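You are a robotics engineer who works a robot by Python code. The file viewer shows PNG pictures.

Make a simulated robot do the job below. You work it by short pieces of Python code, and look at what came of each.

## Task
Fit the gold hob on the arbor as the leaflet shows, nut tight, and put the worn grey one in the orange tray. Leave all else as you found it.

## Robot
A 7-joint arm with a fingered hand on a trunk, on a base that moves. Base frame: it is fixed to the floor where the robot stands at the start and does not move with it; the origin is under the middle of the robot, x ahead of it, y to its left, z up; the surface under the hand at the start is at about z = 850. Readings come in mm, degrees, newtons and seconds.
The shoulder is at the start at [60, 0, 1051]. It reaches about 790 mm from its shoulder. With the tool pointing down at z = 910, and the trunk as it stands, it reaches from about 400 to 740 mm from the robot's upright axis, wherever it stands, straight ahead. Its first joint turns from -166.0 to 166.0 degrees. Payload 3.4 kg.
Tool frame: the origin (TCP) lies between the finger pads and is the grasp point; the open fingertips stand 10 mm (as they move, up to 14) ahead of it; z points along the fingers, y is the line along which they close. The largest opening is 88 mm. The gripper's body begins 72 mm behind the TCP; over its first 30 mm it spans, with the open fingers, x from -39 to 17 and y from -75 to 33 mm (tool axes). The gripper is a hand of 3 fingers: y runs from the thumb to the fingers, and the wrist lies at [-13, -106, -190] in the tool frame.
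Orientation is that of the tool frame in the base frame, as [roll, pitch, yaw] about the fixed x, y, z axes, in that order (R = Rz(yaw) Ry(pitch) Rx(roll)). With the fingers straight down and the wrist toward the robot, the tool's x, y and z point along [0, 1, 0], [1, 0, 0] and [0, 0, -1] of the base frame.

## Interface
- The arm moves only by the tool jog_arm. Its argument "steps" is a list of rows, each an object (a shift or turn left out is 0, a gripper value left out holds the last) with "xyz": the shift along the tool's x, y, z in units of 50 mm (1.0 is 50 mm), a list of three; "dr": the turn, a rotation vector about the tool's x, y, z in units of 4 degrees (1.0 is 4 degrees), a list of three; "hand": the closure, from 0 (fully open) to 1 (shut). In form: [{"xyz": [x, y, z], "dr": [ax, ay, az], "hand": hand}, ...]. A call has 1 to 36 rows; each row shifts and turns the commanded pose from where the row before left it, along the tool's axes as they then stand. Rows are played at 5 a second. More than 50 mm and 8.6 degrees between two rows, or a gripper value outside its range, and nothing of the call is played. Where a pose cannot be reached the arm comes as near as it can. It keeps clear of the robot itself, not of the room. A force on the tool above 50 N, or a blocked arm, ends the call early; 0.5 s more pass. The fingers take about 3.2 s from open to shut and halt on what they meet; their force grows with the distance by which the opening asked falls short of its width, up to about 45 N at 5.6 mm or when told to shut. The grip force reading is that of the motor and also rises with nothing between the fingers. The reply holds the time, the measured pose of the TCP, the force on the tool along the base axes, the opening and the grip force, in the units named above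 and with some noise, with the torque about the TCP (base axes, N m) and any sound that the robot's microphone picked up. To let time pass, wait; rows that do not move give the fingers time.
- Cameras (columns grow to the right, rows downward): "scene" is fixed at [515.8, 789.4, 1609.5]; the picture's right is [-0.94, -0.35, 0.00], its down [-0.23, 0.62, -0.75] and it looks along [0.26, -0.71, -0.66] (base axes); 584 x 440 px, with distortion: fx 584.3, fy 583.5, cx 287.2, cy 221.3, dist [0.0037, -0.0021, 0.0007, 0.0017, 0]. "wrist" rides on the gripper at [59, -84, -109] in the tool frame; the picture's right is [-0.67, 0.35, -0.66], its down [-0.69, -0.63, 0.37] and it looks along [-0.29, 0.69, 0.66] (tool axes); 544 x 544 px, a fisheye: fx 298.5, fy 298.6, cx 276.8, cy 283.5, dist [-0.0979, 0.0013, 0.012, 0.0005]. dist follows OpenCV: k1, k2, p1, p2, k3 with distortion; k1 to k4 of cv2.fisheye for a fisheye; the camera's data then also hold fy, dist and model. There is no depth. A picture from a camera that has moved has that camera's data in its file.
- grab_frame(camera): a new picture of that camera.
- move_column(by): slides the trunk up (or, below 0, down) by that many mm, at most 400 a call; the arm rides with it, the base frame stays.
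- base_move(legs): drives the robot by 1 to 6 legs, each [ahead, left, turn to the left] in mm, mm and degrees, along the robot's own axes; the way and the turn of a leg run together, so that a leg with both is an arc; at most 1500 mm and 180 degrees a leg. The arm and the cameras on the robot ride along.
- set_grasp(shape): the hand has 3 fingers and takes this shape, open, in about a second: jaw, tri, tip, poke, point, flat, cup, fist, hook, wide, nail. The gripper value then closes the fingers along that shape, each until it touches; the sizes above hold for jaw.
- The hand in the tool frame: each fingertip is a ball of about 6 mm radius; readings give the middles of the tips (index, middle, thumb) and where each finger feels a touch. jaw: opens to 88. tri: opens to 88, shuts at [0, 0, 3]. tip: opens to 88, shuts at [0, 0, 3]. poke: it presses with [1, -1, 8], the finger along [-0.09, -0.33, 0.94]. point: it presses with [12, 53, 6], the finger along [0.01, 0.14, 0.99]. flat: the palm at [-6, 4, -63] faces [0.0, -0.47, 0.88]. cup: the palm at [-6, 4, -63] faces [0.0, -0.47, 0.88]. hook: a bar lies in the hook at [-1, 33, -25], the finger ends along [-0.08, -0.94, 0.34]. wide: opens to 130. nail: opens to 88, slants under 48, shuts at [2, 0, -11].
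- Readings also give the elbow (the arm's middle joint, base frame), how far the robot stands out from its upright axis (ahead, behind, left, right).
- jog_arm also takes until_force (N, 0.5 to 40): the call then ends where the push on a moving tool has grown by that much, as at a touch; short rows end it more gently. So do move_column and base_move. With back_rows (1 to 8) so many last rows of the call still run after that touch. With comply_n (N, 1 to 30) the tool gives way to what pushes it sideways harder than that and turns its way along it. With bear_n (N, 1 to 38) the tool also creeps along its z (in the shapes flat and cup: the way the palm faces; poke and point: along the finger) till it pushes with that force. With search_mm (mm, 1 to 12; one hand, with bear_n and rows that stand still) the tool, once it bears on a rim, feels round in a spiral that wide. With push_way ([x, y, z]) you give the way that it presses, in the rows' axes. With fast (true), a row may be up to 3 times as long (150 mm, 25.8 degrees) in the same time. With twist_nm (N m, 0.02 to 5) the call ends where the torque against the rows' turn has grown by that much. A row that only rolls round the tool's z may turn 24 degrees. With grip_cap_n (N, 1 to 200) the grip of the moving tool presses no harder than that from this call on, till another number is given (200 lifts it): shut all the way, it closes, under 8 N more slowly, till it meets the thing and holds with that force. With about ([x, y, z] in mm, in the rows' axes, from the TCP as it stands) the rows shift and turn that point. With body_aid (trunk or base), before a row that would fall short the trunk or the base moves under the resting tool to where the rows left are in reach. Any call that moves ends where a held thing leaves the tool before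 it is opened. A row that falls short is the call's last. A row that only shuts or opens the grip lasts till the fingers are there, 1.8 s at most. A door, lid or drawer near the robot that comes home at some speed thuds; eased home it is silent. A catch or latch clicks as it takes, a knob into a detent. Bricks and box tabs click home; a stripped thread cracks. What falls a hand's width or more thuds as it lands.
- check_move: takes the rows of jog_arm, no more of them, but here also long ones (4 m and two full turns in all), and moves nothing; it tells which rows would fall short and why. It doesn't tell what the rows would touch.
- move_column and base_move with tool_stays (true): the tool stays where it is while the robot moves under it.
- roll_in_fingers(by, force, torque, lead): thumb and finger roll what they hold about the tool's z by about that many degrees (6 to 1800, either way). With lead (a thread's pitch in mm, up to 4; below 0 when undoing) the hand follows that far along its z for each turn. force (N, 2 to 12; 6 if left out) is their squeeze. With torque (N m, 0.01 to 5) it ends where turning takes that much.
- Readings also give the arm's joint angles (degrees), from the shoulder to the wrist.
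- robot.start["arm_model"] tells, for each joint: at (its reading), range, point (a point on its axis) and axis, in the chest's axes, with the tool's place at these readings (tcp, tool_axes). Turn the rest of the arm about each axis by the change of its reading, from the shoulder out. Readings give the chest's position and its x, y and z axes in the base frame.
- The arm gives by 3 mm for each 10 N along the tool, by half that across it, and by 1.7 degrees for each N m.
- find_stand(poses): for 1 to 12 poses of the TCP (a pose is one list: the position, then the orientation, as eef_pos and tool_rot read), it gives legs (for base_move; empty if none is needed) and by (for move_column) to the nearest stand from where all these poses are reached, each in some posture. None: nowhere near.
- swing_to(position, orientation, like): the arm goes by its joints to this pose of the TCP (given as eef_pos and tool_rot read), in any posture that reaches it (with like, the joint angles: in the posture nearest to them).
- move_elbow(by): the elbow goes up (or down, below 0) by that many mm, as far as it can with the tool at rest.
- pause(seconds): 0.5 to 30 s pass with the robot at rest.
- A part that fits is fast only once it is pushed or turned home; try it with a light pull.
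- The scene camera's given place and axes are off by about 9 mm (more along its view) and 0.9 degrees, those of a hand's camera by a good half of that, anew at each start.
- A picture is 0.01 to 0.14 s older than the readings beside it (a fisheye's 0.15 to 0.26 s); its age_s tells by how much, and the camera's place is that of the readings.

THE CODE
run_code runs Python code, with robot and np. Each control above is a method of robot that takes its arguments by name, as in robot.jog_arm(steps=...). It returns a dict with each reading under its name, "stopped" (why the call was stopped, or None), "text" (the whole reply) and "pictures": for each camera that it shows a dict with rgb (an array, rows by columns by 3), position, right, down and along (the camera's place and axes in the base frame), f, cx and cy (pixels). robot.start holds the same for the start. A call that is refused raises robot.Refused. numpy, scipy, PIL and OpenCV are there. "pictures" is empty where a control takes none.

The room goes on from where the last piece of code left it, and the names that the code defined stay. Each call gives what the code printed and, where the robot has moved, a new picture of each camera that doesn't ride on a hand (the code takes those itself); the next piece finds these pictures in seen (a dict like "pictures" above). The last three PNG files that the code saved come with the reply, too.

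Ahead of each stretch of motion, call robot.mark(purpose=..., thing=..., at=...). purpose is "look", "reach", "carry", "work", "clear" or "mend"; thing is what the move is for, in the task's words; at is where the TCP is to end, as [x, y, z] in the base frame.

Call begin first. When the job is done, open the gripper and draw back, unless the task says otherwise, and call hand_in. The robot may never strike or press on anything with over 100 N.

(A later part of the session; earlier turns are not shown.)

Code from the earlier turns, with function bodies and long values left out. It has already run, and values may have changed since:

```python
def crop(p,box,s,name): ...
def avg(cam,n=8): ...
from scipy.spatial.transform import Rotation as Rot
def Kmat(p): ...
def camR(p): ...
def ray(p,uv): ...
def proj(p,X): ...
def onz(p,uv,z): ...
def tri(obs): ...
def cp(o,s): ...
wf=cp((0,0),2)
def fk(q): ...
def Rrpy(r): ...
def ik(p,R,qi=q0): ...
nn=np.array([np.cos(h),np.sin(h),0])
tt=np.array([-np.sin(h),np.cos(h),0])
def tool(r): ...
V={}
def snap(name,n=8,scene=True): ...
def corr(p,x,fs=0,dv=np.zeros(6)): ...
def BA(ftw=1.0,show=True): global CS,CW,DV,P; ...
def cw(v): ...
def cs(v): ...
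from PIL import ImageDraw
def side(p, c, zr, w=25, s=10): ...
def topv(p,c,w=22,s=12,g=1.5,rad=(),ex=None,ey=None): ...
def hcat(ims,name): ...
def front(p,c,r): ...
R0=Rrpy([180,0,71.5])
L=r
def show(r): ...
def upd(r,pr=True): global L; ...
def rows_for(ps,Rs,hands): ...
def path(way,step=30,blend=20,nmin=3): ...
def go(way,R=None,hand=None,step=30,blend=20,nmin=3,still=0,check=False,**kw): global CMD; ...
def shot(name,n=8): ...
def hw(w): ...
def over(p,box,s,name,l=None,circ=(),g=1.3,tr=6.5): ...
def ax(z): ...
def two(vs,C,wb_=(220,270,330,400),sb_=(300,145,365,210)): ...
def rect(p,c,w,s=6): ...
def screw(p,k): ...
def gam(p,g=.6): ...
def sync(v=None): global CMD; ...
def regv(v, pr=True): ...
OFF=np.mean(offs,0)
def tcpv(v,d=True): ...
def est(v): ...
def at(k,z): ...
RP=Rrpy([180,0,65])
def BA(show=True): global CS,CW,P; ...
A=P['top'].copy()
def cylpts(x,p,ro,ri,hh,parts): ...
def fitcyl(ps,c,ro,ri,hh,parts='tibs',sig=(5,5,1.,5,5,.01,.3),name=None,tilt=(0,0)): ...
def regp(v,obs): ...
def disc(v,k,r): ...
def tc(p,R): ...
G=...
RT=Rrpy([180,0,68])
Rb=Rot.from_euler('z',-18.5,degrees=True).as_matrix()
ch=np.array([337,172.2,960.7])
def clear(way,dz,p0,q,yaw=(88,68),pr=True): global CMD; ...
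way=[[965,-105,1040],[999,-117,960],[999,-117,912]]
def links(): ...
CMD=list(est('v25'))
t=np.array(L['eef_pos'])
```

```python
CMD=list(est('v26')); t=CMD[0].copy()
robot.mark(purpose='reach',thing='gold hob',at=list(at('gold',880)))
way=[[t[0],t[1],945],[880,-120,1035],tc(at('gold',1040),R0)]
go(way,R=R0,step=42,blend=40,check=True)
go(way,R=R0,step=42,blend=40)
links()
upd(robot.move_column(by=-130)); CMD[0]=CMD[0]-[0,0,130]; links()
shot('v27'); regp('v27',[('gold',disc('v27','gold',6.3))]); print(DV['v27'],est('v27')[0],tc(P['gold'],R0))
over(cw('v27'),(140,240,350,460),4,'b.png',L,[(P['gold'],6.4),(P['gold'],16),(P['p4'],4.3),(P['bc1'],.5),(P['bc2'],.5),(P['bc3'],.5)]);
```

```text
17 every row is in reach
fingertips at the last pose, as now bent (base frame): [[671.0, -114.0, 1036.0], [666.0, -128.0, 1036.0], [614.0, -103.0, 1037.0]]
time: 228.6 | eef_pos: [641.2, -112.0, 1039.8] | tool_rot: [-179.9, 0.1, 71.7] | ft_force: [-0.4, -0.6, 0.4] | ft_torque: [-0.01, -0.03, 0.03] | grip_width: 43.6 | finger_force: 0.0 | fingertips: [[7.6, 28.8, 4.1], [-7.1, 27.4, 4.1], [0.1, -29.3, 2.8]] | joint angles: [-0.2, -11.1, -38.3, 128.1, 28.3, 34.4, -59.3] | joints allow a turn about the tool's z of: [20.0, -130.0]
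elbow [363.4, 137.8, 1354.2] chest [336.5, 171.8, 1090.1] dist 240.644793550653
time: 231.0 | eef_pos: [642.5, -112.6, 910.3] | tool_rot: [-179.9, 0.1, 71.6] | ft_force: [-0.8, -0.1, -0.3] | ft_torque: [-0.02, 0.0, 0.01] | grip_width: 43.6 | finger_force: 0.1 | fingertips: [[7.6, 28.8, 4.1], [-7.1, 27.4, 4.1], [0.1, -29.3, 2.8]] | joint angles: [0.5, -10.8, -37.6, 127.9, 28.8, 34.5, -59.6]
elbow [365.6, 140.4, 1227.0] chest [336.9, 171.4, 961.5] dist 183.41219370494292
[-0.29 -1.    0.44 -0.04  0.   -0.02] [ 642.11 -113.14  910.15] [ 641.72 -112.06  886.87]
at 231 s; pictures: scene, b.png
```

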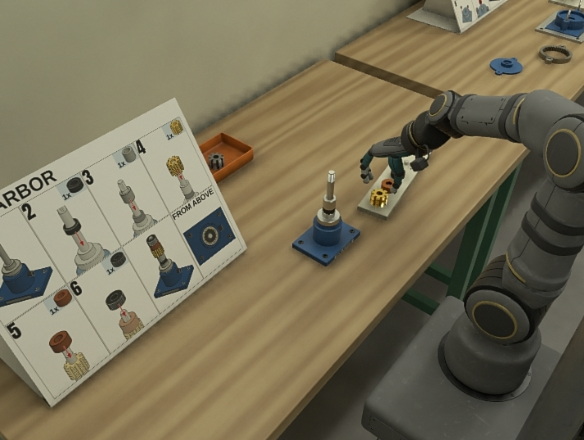

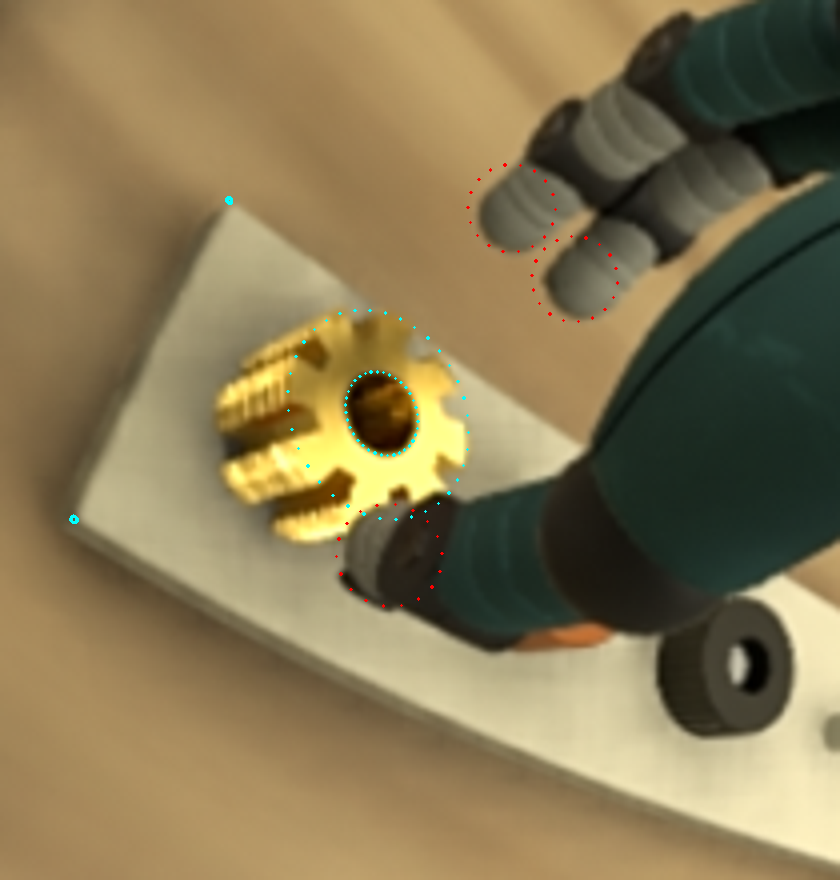

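```python
CMD=list(est('v27'))
go([tc(at('gold',878),R0)],R=R0,step=12)
go([CMD[0]],hand=1,nmin=3,grip_cap_n=25)
shot('v28'); p=est('v28')[0]; print(fitcyl([cw('v28'),cs('v28')],P['gold'],16,6.4,25.5,name='b.png',sig=(5,5,1,5,5,.2,.3)),p)
if L['finger_force']>10:
    robot.mark(purpose='carry',thing='gold hob onto the arbor',at=list(ax(974)))
    RB=Rrpy([180,0,85])
    way=[tc(at('gold',960),R0),at('gold',1060)+[25,50,0],tc(ax(1075),RB),tc(ax(1041),RB)]
    ps=list(path(way,36,50)); n=len(ps); s=np.clip((np.arange(1,n+1)-3)/(n-3),0,1); s=3*s*s-2*s**3
    Rs=[Rrpy([180,0,71.5+13.5*k]) for k in s]
    upd(robot.jog_arm(steps=rows_for(ps+[ps[-1]]*3,Rs+[RB]*3,[None]*(n+3)))); CMD=[ps[-1].copy(),RB]
    shot('v29',12); regv('v29'); p=est('v29')[0]
    print(fitcyl([cw('v29'),cs('v29')],p+RB@G+[0,0,9],16,6.4,25.5,name='a.png',sig=(5,5,1,5,5,.2,.3)),p,A)
```

```text
time: 232.3 | eef_pos: [642.0, -112.2, 878.5] | tool_rot: [-179.9, 0.1, 71.6] | ft_force: [-0.2, -0.4, -0.2] | ft_torque: [-0.02, -0.01, -0.03] | grip_width: 43.6 | finger_force: 0.0 | fingertips: [[7.6, 28.8, 4.1], [-7.1, 27.4, 4.1], [0.1, -29.3, 2.8]] | joint angles: [-2.2, -6.9, -41.5, 131.1, 38.3, 30.4, -69.9] | joints allow a turn about the tool's z of: [10.0, -180.0]
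time: 233.9 | eef_pos: [641.9, -112.2, 878.0] | tool_rot: [-179.9, 0.1, 71.7] | ft_force: [-0.1, -0.3, -0.8] | mean force: [0.28, -0.07, 0.05] | ft_torque: [0.01, 0.04, 0.0] | grip_width: 21.4 | finger_force: 24.6 | fingertips: [[9.6, 17.9, 3.0], [-8.5, 16.9, 2.9], [-0.6, -19.9, 2.2]] | touch: [[7.5, 15.2, 3.9], [-6.1, 15.0, 3.9], [-0.6, -16.7, 1.9]] | joint angles: [-2.2, -6.9, -41.5, 131.2, 38.5, 30.4, -70.0] | joints allow a turn about the tool's z of: [10.0, -180.0]
[ 643.05 -110.69  887.88   -4.28    2.35   15.77    6.22] [ 642.33 -112.18  878.62]
time: 237.2 | eef_pos: [708.7, 20.0, 1041.4] | tool_rot: [179.9, -0.2, 85.0] | ft_force: [-0.9, 0.7, -0.7] | mean force: [0.01, 0.05, -1.04] | ft_torque: [0.04, 0.0, 0.0] | grip_width: 21.4 | finger_force: 24.7 | fingertips: [[8.2, 18.3, 3.4], [-8.5, 16.9, 2.9], [0.8, -20.7, 1.7]] | touch: [[6.9, 15.8, 3.5], [-5.8, 14.4, 4.9], [1.2, -16.9, 2.6]] | joint angles: [-1.2, -22.0, -12.0, 115.0, 12.9, 53.2, -29.3] | joints allow a turn about the tool's z of: [130.0, -100.0]
v29 ['h1', 'h2', 'h3', 'h4'] [-0.16  0.09  0.32 -0.    0.    0.  ] tcp [ 708.54   20.09 1041.72]
[ 708.47   21.   1049.69    0.11    1.89   15.53    6.41] [ 708.42   19.39 1040.96] [ 708.49   20.56 1015.24]
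at 237 s; pictures: scene, b.png, a.png
```

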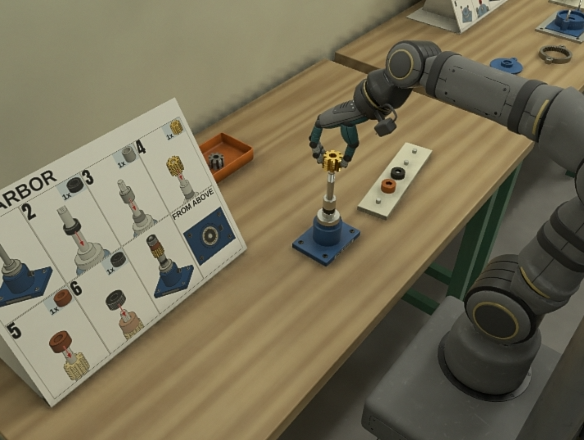

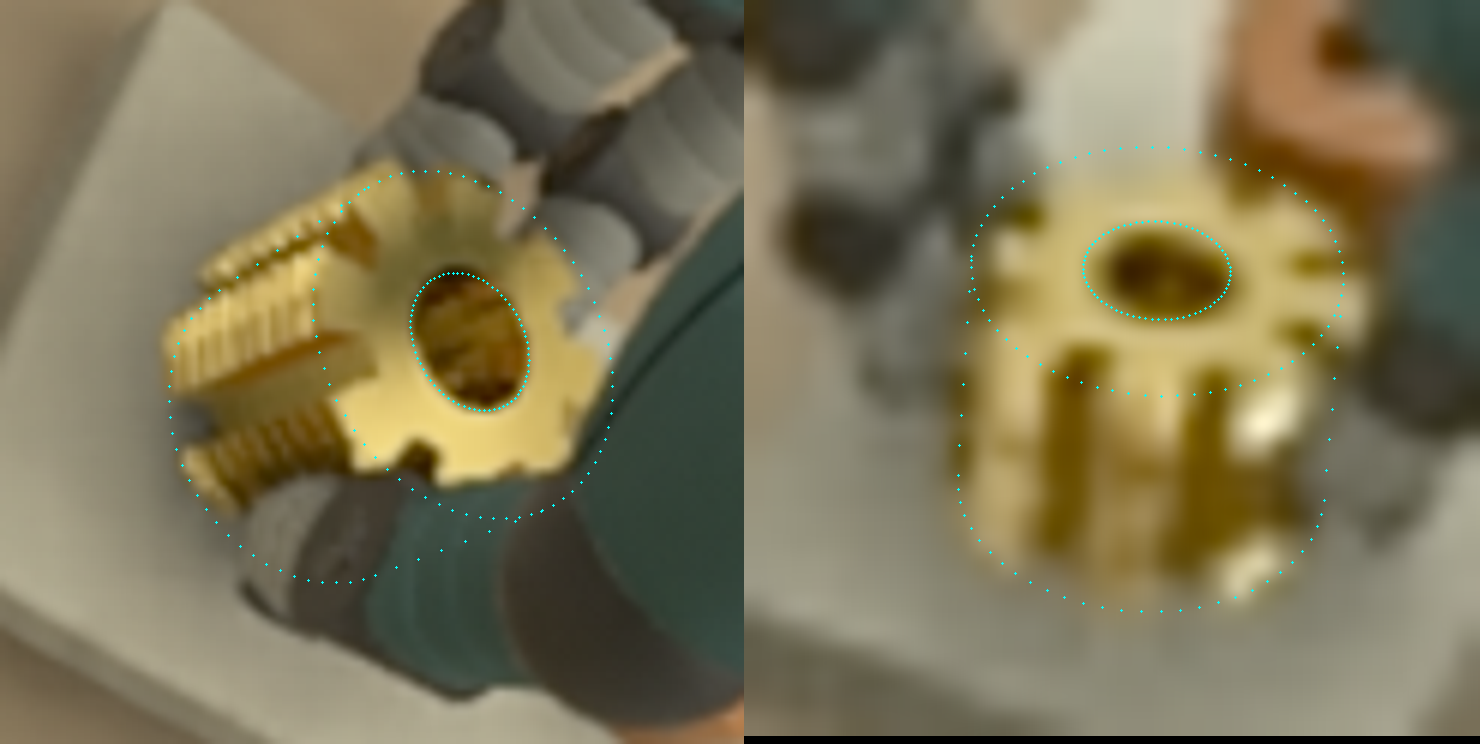

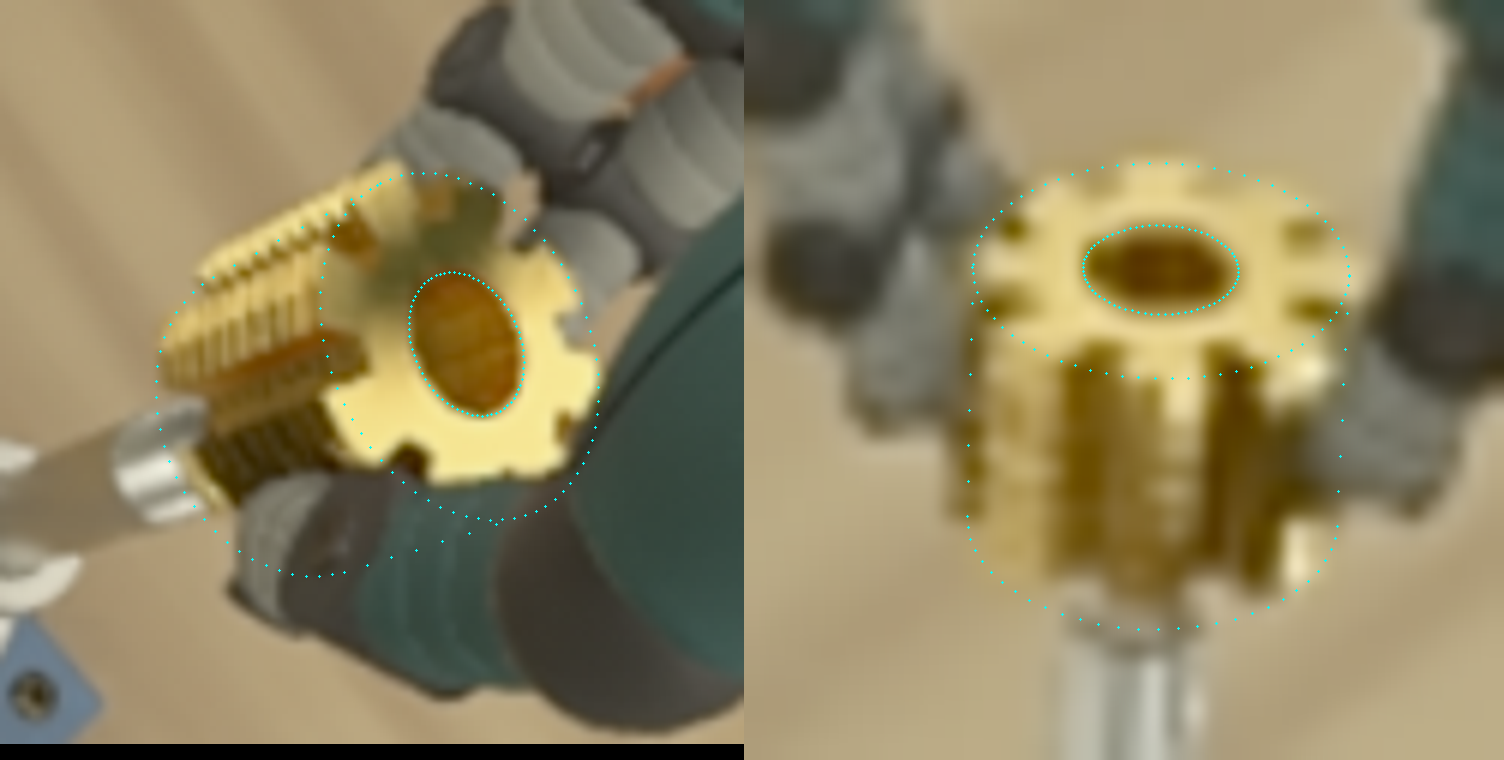

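```python
def sides(v,zr,name,rs=(6,16),w=25,s=12):
    ims=[]
    for p in (cs(v),cw(v)):
        im=side(gam(p,.8),A[:2],zr,w=w,s=s); dr=ImageDraw.Draw(im)
        for r in (0,)+tuple(rs):
            for sg in (-1,1):
                for y in range(0,im.height,12): dr.line([((w+sg*r)*s,y),((w+sg*r)*s,y+3)],fill='blue')
        ims.append(im)
    hcat(ims,name)
sides('v29',(985,1072),'a.png')
```

```text
at 237 s; pictures: a.png
```

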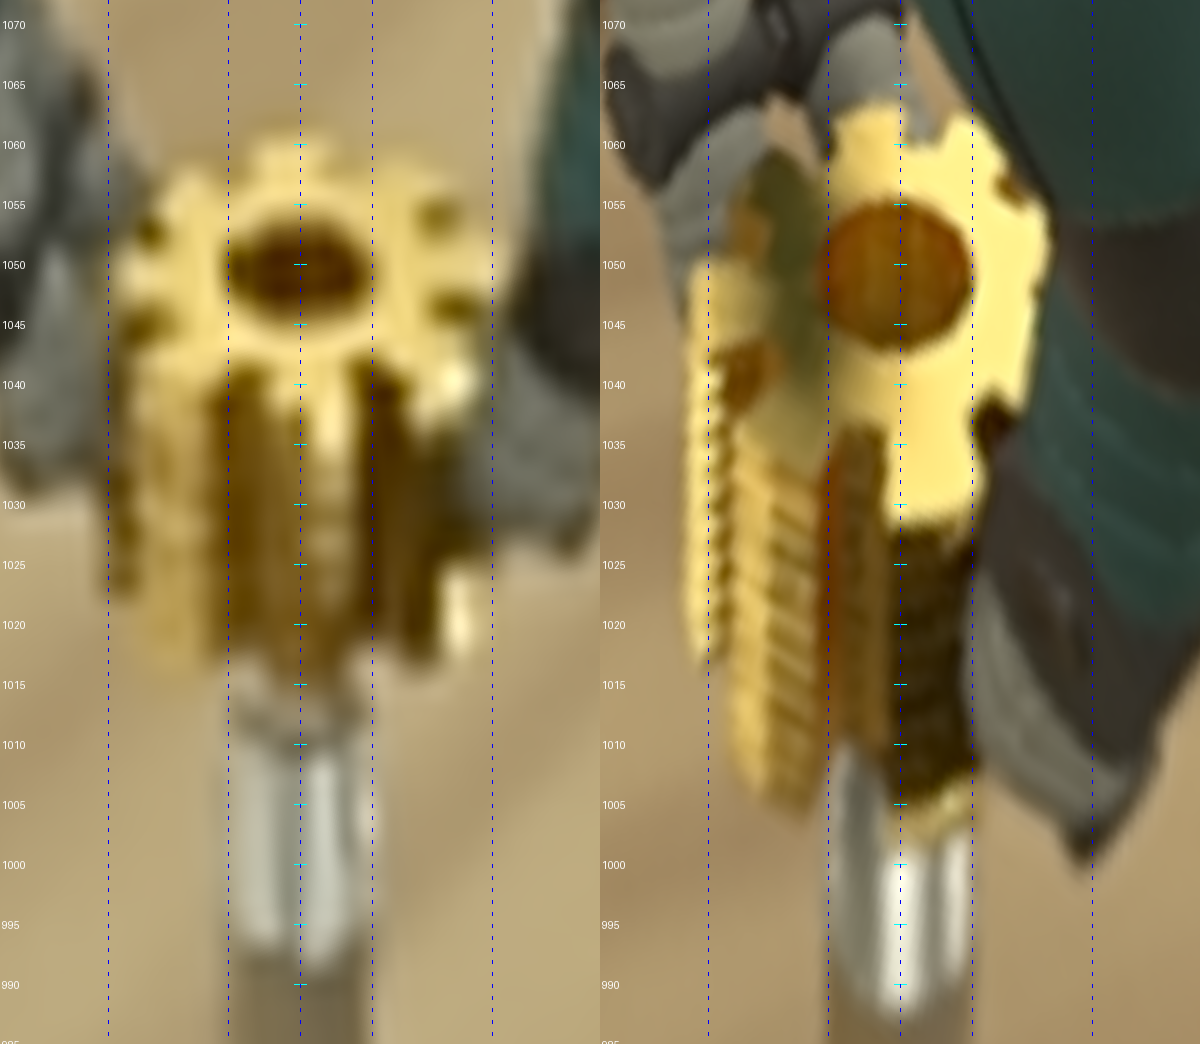

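```python
def slide(z1,yaw1,g,dxy=(0,0),ztw=None,dz=3.5,slow=None,**kw):
    global CMD
    p0,Ra=CMD; yaw0=Rot.from_matrix(Ra).as_euler('xyz',degrees=True)[2]; c=p0+Ra@g+np.r_[dxy,0]
    zs=[];z=p0[2]
    while z>z1:
        z=max(z1,z-(2.0 if (slow and slow[0]<z<slow[1]) or z<z1+7 else dz)); zs.append(z)
    ztw=p0[2] if ztw is None else ztw
    Rs=[Rrpy([180,0,yaw0+(yaw1-yaw0)*np.clip((ztw-z)/(ztw-z1),0,1)]) for z in zs]
    ps=[np.r_[(c-R@g)[:2],z] for z,R in zip(zs,Rs)]; print(len(ps),'rows')
    r=upd(robot.jog_arm(steps=rows_for(ps,Rs,[None]*len(ps)),**kw)); CMD=[ps[-1],Rs[-1]]
    if r['stopped']: CMD=list(tool(r))
    return r
CMD=list(est('v29'))
slide(970,58,np.array([1.6,0,0]),dxy=(0,-0.4),ztw=1030,slow=(1024,1040),until_force=6)
shot('v30'); regv('v30'); print(est('v30')[0]); sides('v30',(935,1072),'a.png',s=8)
```

```text
25 rows
time: 243.0 | eef_pos: [709.1, 17.9, 973.6] | tool_rot: [179.5, 0.2, 58.6] | ft_force: [0.4, 0.6, 1.7] | ft_torque: [0.0, 0.01, -0.01] | grip_width: 20.3 | finger_force: 24.9 | fingertips: [[8.2, 18.3, 3.4], [-6.0, 17.6, 4.2], [0.7, -21.2, 3.2]] | touch: [[6.1, 15.1, 3.1], [-3.8, 15.1, 4.3], [0.1, -16.6, 3.0]] | joint angles: [13.6, -24.2, 7.9, 129.4, -2.7, 37.5, 9.3] | joints allow a turn about the tool's z of: [150.0, -160.0] | stopped in row 25: the force on the tool changed by as much as was asked; the commanded pose now lies on the row's line, as far along as the tool got
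v30 ['h1', 'h2', 'h3'] [ 0.7  -0.7   0.   -0.01 -0.02 -0.01] tcp [709.8  17.2 973.6]
[708.58  18.32 974.19]
at 243 s; pictures: scene, a.png
```

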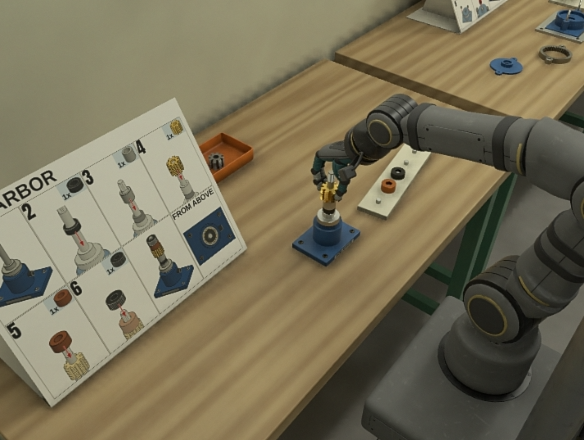

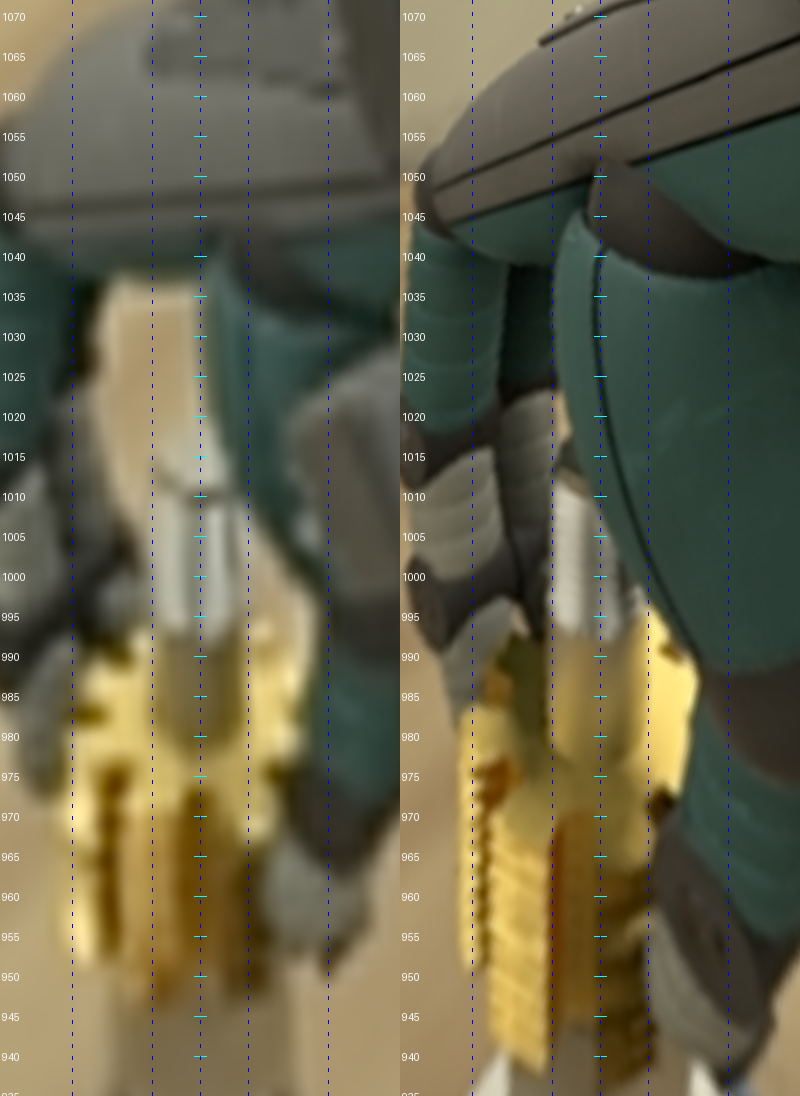

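```python
CMD=list(est('v30')); t=CMD[0].copy(); Rc=Rrpy([180,0,58.6])
robot.mark(purpose='clear',thing='gold hob on the arbor',at=list(ax(1050)))
go([t+[0,.5,.5]],R=Rc,hand=hw(44),nmin=3)
robot.mark(purpose='reach',thing='brown spacer on its peg',at=list(at('p1',873.5)))
G=np.array([1.8,-0.2,0])
way=[[t[0],t[1]+.5,1075],at('p1',1020)+[10,25,0],tc(at('p1',940),RP),tc(at('p1',898),RP)]
go(way,R=RP,step=42,blend=45,still=2)
shot('v31'); x=fitcyl([cw('v31'),cs('v31')],at('p1',877),14.5,6.4,15.5,name='a.png'); print(x,est('v31')[0])
over(cs('v31'),(300,150,420,230),10,'b.png',None,[(A,4.8),(ax(983),16),(ax(957.5),16)]);
```

```text
time: 244.2 | eef_pos: [708.8, 19.7, 974.1] | tool_rot: [-179.6, 0.1, 58.6] | ft_force: [0.3, -0.1, 1.2] | ft_torque: [0.02, -0.02, 0.01] | grip_width: 44.0 | finger_force: 0.1 | fingertips: [[8.3, 27.8, 4.0], [-6.6, 29.0, 3.9], [0.6, -29.9, 2.9]] | joint angles: [13.5, -23.7, 7.9, 128.8, -2.5, 38.5, 9.3] | joints allow a turn about the tool's z of: [140.0, -160.0]
time: 247.5 | eef_pos: [631.4, -160.3, 896.9] | tool_rot: [-179.8, -0.3, 64.7] | ft_force: [1.3, -0.3, 0.7] | mean force: [-0.12, -0.01, -0.03] | ft_torque: [0.01, 0.01, -0.01] | grip_width: 43.9 | finger_force: 0.0 | fingertips: [[8.3, 27.8, 4.0], [-6.6, 28.1, 2.4], [-0.1, -29.5, 3.3]] | joint angles: [8.7, -1.2, -36.4, 122.8, 39.6, 34.6, -66.8] | joints allow a turn about the tool's z of: [10.0, -160.0]
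[ 632.87 -159.45  878.6     0.65    0.25   14.5     6.7 ] [ 631.55 -160.48  897.01]
at 248 s; pictures: scene, a.png, b.png
```

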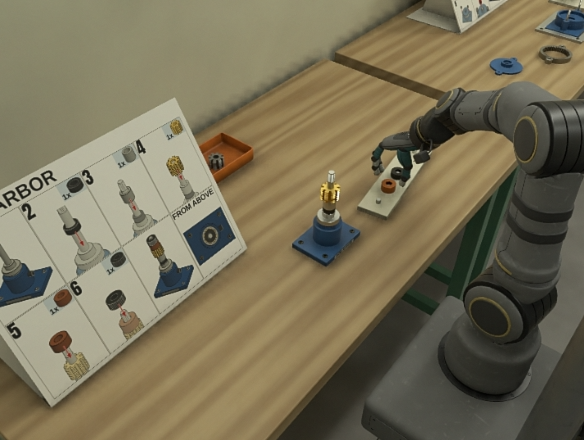

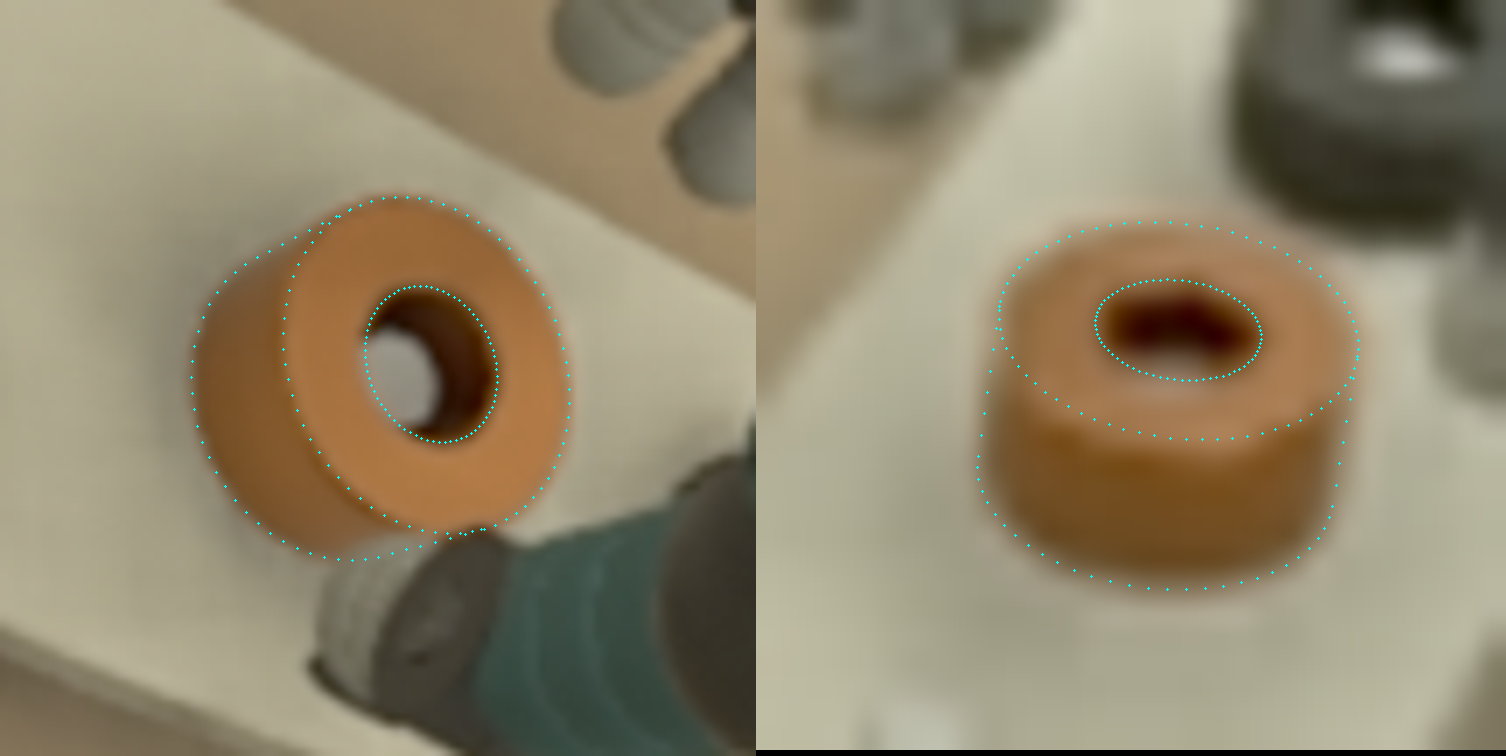

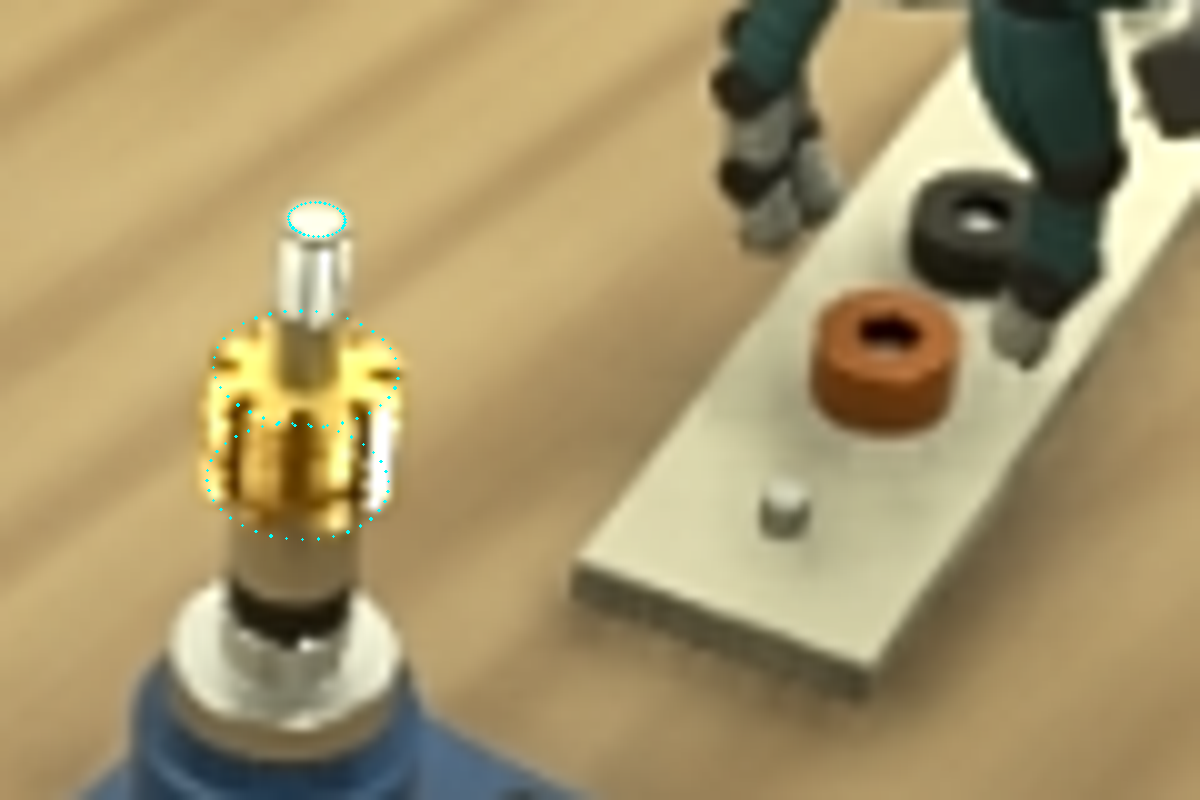

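```python
CMD=list(est('v31'))
go([tc([x[0],x[1],874.5],RP)],R=RP,step=10)
go([CMD[0]],hand=1,nmin=3,grip_cap_n=25)
def carry(k,zend,yaw1,step=36):
    global CMD
    R1=Rrpy([180,0,yaw1]); t=CMD[0]; y0=Rot.from_matrix(CMD[1]).as_euler('xyz',degrees=True)[2]
    way=[[t[0],t[1],955],.55*at(k,1055)+.45*ax(1055),tc(ax(1068),R1),tc(ax(zend),R1)]
    ps=list(path(way,step,50)); n=len(ps); s=np.clip((np.arange(1,n+1)-3)/(n-3),0,1); s=3*s*s-2*s**3
    Rs=[Rrpy([180,0,y0+(yaw1-y0)*k]) for k in s]
    upd(robot.jog_arm(steps=rows_for(ps+[ps[-1]]*3,Rs+[R1]*3,[None]*(n+3)))); CMD=[ps[-1].copy(),R1]
if L['finger_force']>10:
    robot.mark(purpose='carry',thing='brown spacer onto the arbor',at=list(ax(995)))
    carry('p1',1035,85)
    shot('v32',12); regv('v32'); p=est('v32')[0]
    x=fitcyl([cw('v32'),cs('v32')],p+CMD[1]@G+[0,0,4],14.5,6.5,15.7,name='b.png'); print(x,p,A)
    sides('v32',(975,1062),'a.png',rs=(6,14.5))
```

```text
time: 248.8 | eef_pos: [631.5, -161.3, 874.1] | tool_rot: [-179.7, 0.3, 65.1] | ft_force: [0.3, -0.1, 0.5] | ft_torque: [0.04, 0.03, 0.01] | grip_width: 43.9 | finger_force: 0.1 | fingertips: [[8.3, 27.8, 4.0], [-6.6, 28.1, 2.4], [-0.1, -29.5, 3.3]] | joint angles: [9.1, 1.9, -36.5, 124.7, 46.8, 32.3, -74.6] | joints allow a turn about the tool's z of: [10.0, -170.0]
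time: 251.1 | eef_pos: [631.8, -161.0, 874.4] | tool_rot: [-179.7, 0.2, 64.9] | ft_force: [0.6, -0.1, 0.8] | mean force: [0.33, -0.28, 0.24] | ft_torque: [0.02, -0.01, 0.04] | grip_width: 17.2 | finger_force: 22.5 | fingertips: [[7.8, 13.3, 3.5], [-6.6, 14.2, 3.2], [-0.9, -19.6, 1.3]] | touch: [[8.0, 12.2, 4.1], [-5.7, 10.0, 3.2], [-0.3, -15.6, 1.6]] | joint angles: [9.1, 1.8, -36.5, 124.7, 46.8, 32.4, -74.5] | joints allow a turn about the tool's z of: [10.0, -170.0]
time: 254.7 | eef_pos: [709.1, 19.7, 1033.0] | tool_rot: [-179.9, 0.3, 85.0] | ft_force: [0.6, 0.5, -0.8] | mean force: [0.12, 0.39, -0.78] | ft_torque: [0.01, -0.03, 0.02] | grip_width: 16.9 | finger_force: 24.9 | fingertips: [[5.3, 15.4, 3.7], [-6.5, 13.2, 3.0], [-0.9, -19.6, 1.3]] | touch: [[6.4, 11.7, 4.6], [-5.0, 11.7, 4.0], [0.5, -15.8, 1.4]] | joint angles: [1.0, -21.9, -10.2, 116.3, 13.8, 52.1, -30.6] | joints allow a turn about the tool's z of: [130.0, -100.0]
v32 ['h1', 'h2', 'h3', 'h4'] [ 0.12 -0.31  0.71 -0.02 -0.01 -0.01] tcp [ 709.22   19.39 1033.71]
[ 706.61   22.25 1037.77   -3.26    0.03   14.5     6.42] [ 708.63   19.29 1033.22] [ 708.49   20.56 1015.24]
at 255 s; pictures: scene, b.png, a.png
```

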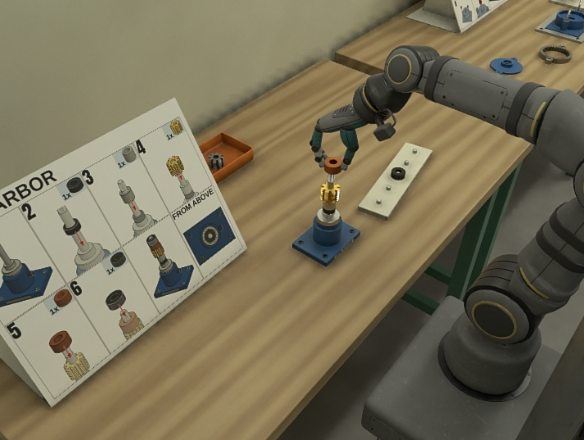

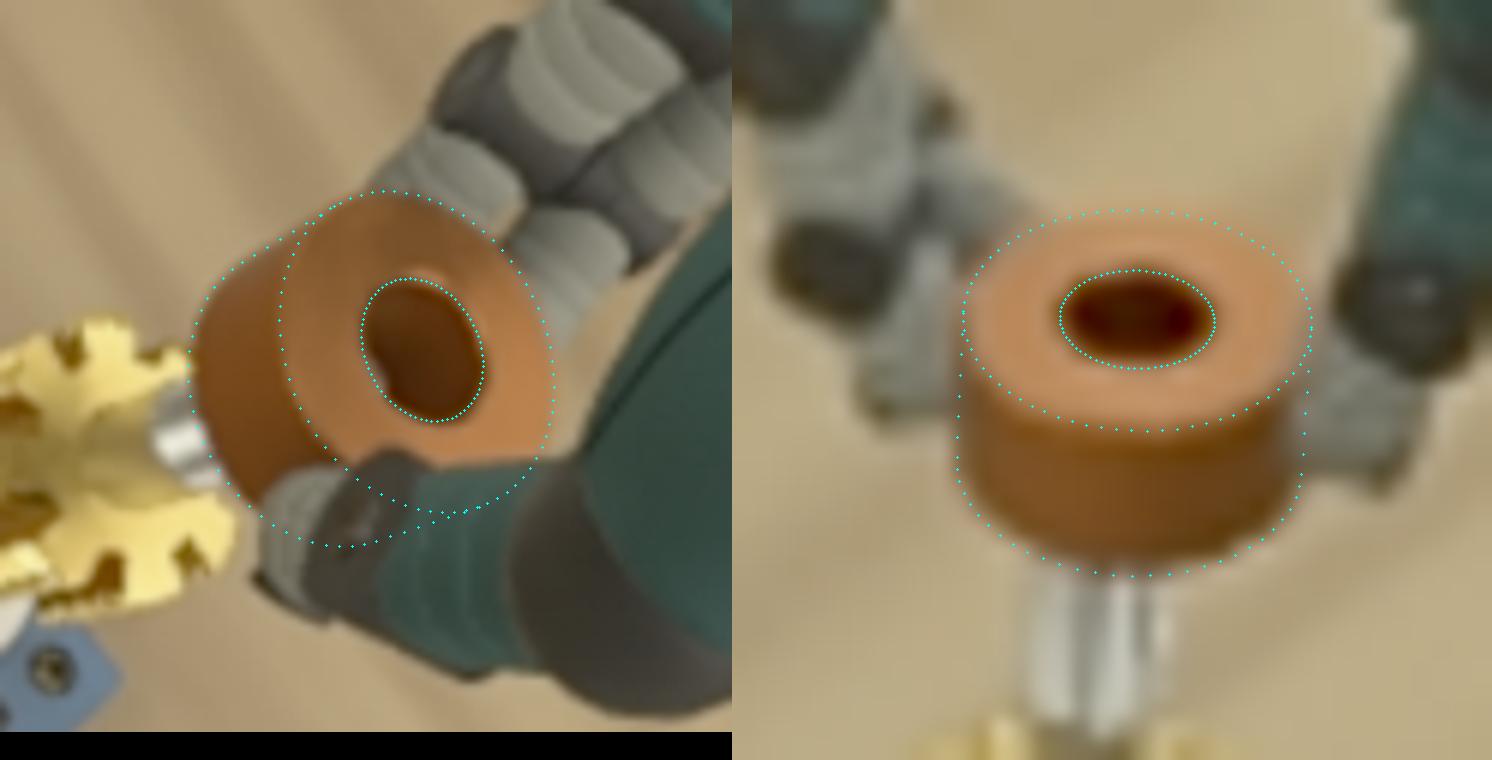

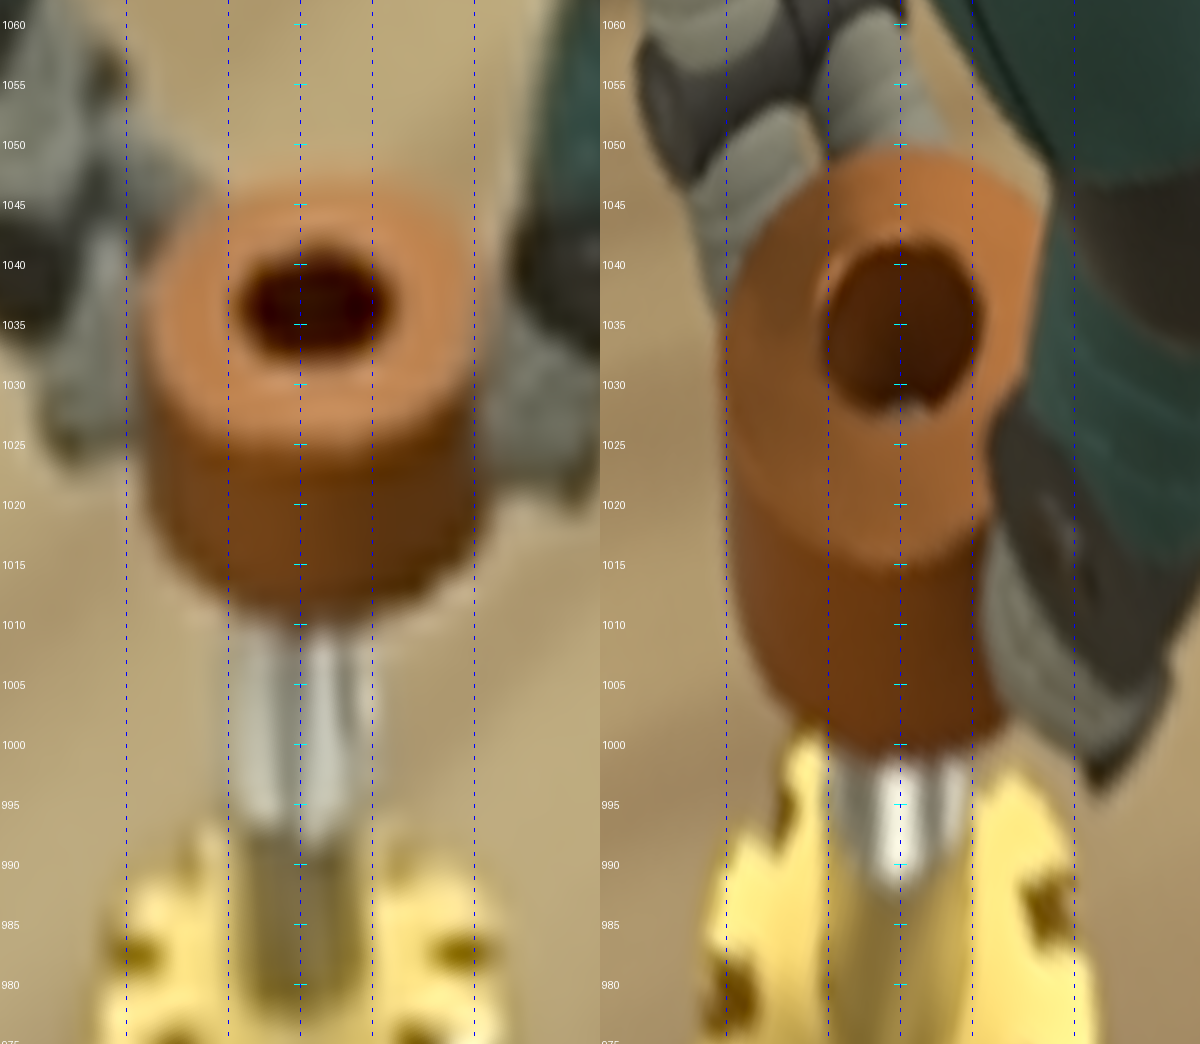

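```python
CMD=list(est('v32'))
slide(990,62,np.array([2.2,-2.0,0]),dxy=(1.7,-1.0),ztw=1026,slow=(1020,1040),until_force=6)
shot('v33'); regv('v33'); print(est('v33')[0]); sides('v33',(945,1045),'a.png',s=9,rs=(6,14.5))
```

```text
17 rows
time: 258.9 | eef_pos: [707.6, 16.3, 992.8] | tool_rot: [-179.9, 0.1, 62.4] | ft_force: [-3.5, -5.2, 0.7] | ft_torque: [-0.03, 0.03, 0.01] | grip_width: 16.5 | finger_force: 25.2 | fingertips: [[7.6, 16.1, 3.9], [-7.4, 11.9, 2.5], [1.2, -19.3, 1.9]] | touch: [[6.4, 13.0, 4.4], [-5.2, 8.9, 5.8], [1.7, -16.0, 1.5]] | joint angles: [12.3, -24.0, 4.8, 125.5, 1.1, 41.6, 1.3] | joints allow a turn about the tool's z of: [130.0, -140.0] | stopped in row 17: the force on the tool changed by as much as was asked; the commanded pose now lies on the row's line, as far along as the tool got
v33 ['h1', 'h2', 'h3'] [ 1.03  0.53  0.26  0.02 -0.04 -0.01] tcp [708.63  16.83 993.06]
[708.1   16.21 993.54]
at 259 s; pictures: scene, a.png
```

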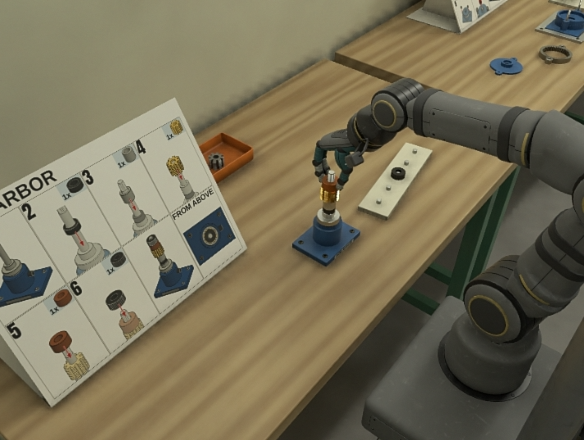

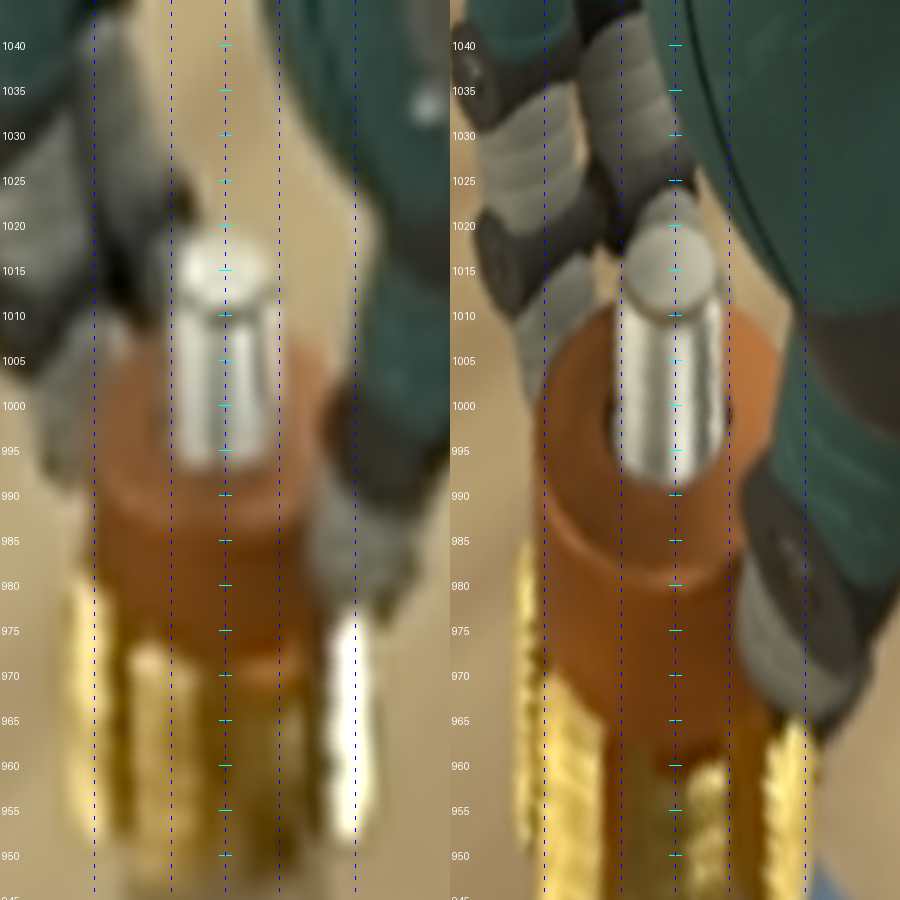

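```python
CMD=list(est('v33')); t=CMD[0].copy(); Rc=Rrpy([180,0,62.4])
robot.mark(purpose='clear',thing='brown spacer on the arbor',at=list(ax(1050)))
go([t+[0,1.5,1]],R=Rc,hand=hw(42),nmin=3)
robot.mark(purpose='reach',thing='nut on its peg',at=list(at('p2',872)))
G=np.array([1.5,-0.3,0])
way=[[t[0],t[1]+2.5,1072],at('p2',1010)+[12,35,0],tc(at('p2',935),RP),tc(at('p2',895),RP)]
go(way,R=RP,step=42,blend=45,still=2)
shot('v34'); regp('v34',[('p1',disc('v34','p1',4.2))]); x=fitcyl([cw('v34'),cs('v34')],at('p2',874),14.65,6.07,12,parts='tbs',name='a.png'); print(x,est('v34')[0],DV['v34'])
over(cs('v34'),(300,150,420,230),10,'b.png',None,[(A,4.8),(ax(999.5),14.5),(ax(957.5),16)]);
```

```text
time: 261.6 | eef_pos: [709.6, 19.9, 995.8] | tool_rot: [-179.9, 0.1, 62.4] | ft_force: [0.2, 0.4, 0.3] | ft_torque: [0.0, -0.01, 0.04] | grip_width: 42.0 | finger_force: 0.1 | fingertips: [[7.4, 26.7, 3.4], [-6.5, 27.0, 2.9], [-0.7, -29.0, 2.6]] | joint angles: [12.3, -24.2, 5.4, 125.4, 1.0, 41.8, 2.1] | joints allow a turn about the tool's z of: [130.0, -140.0]
time: 264.9 | eef_pos: [626.7, -207.9, 894.8] | tool_rot: [180.0, -0.2, 64.6] | ft_force: [-0.1, -0.4, -0.2] | mean force: [-0.04, -0.05, -0.01] | ft_torque: [-0.01, 0.02, 0.0] | grip_width: 42.0 | finger_force: 0.1 | fingertips: [[7.4, 26.7, 3.4], [-7.0, 27.1, 4.2], [-0.7, -29.0, 2.6]] | joint angles: [17.7, 9.1, -34.3, 113.4, 49.1, 41.1, -76.5] | joints allow a turn about the tool's z of: [20.0, -120.0]
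[ 623.63 -209.55  875.68    0.91    0.92   14.65    6.07] [ 626.19 -208.5   894.62] [ 1.28  0.91  0.28  0.03 -0.05  0.03]
at 265 s; pictures: scene, a.png, b.png
```

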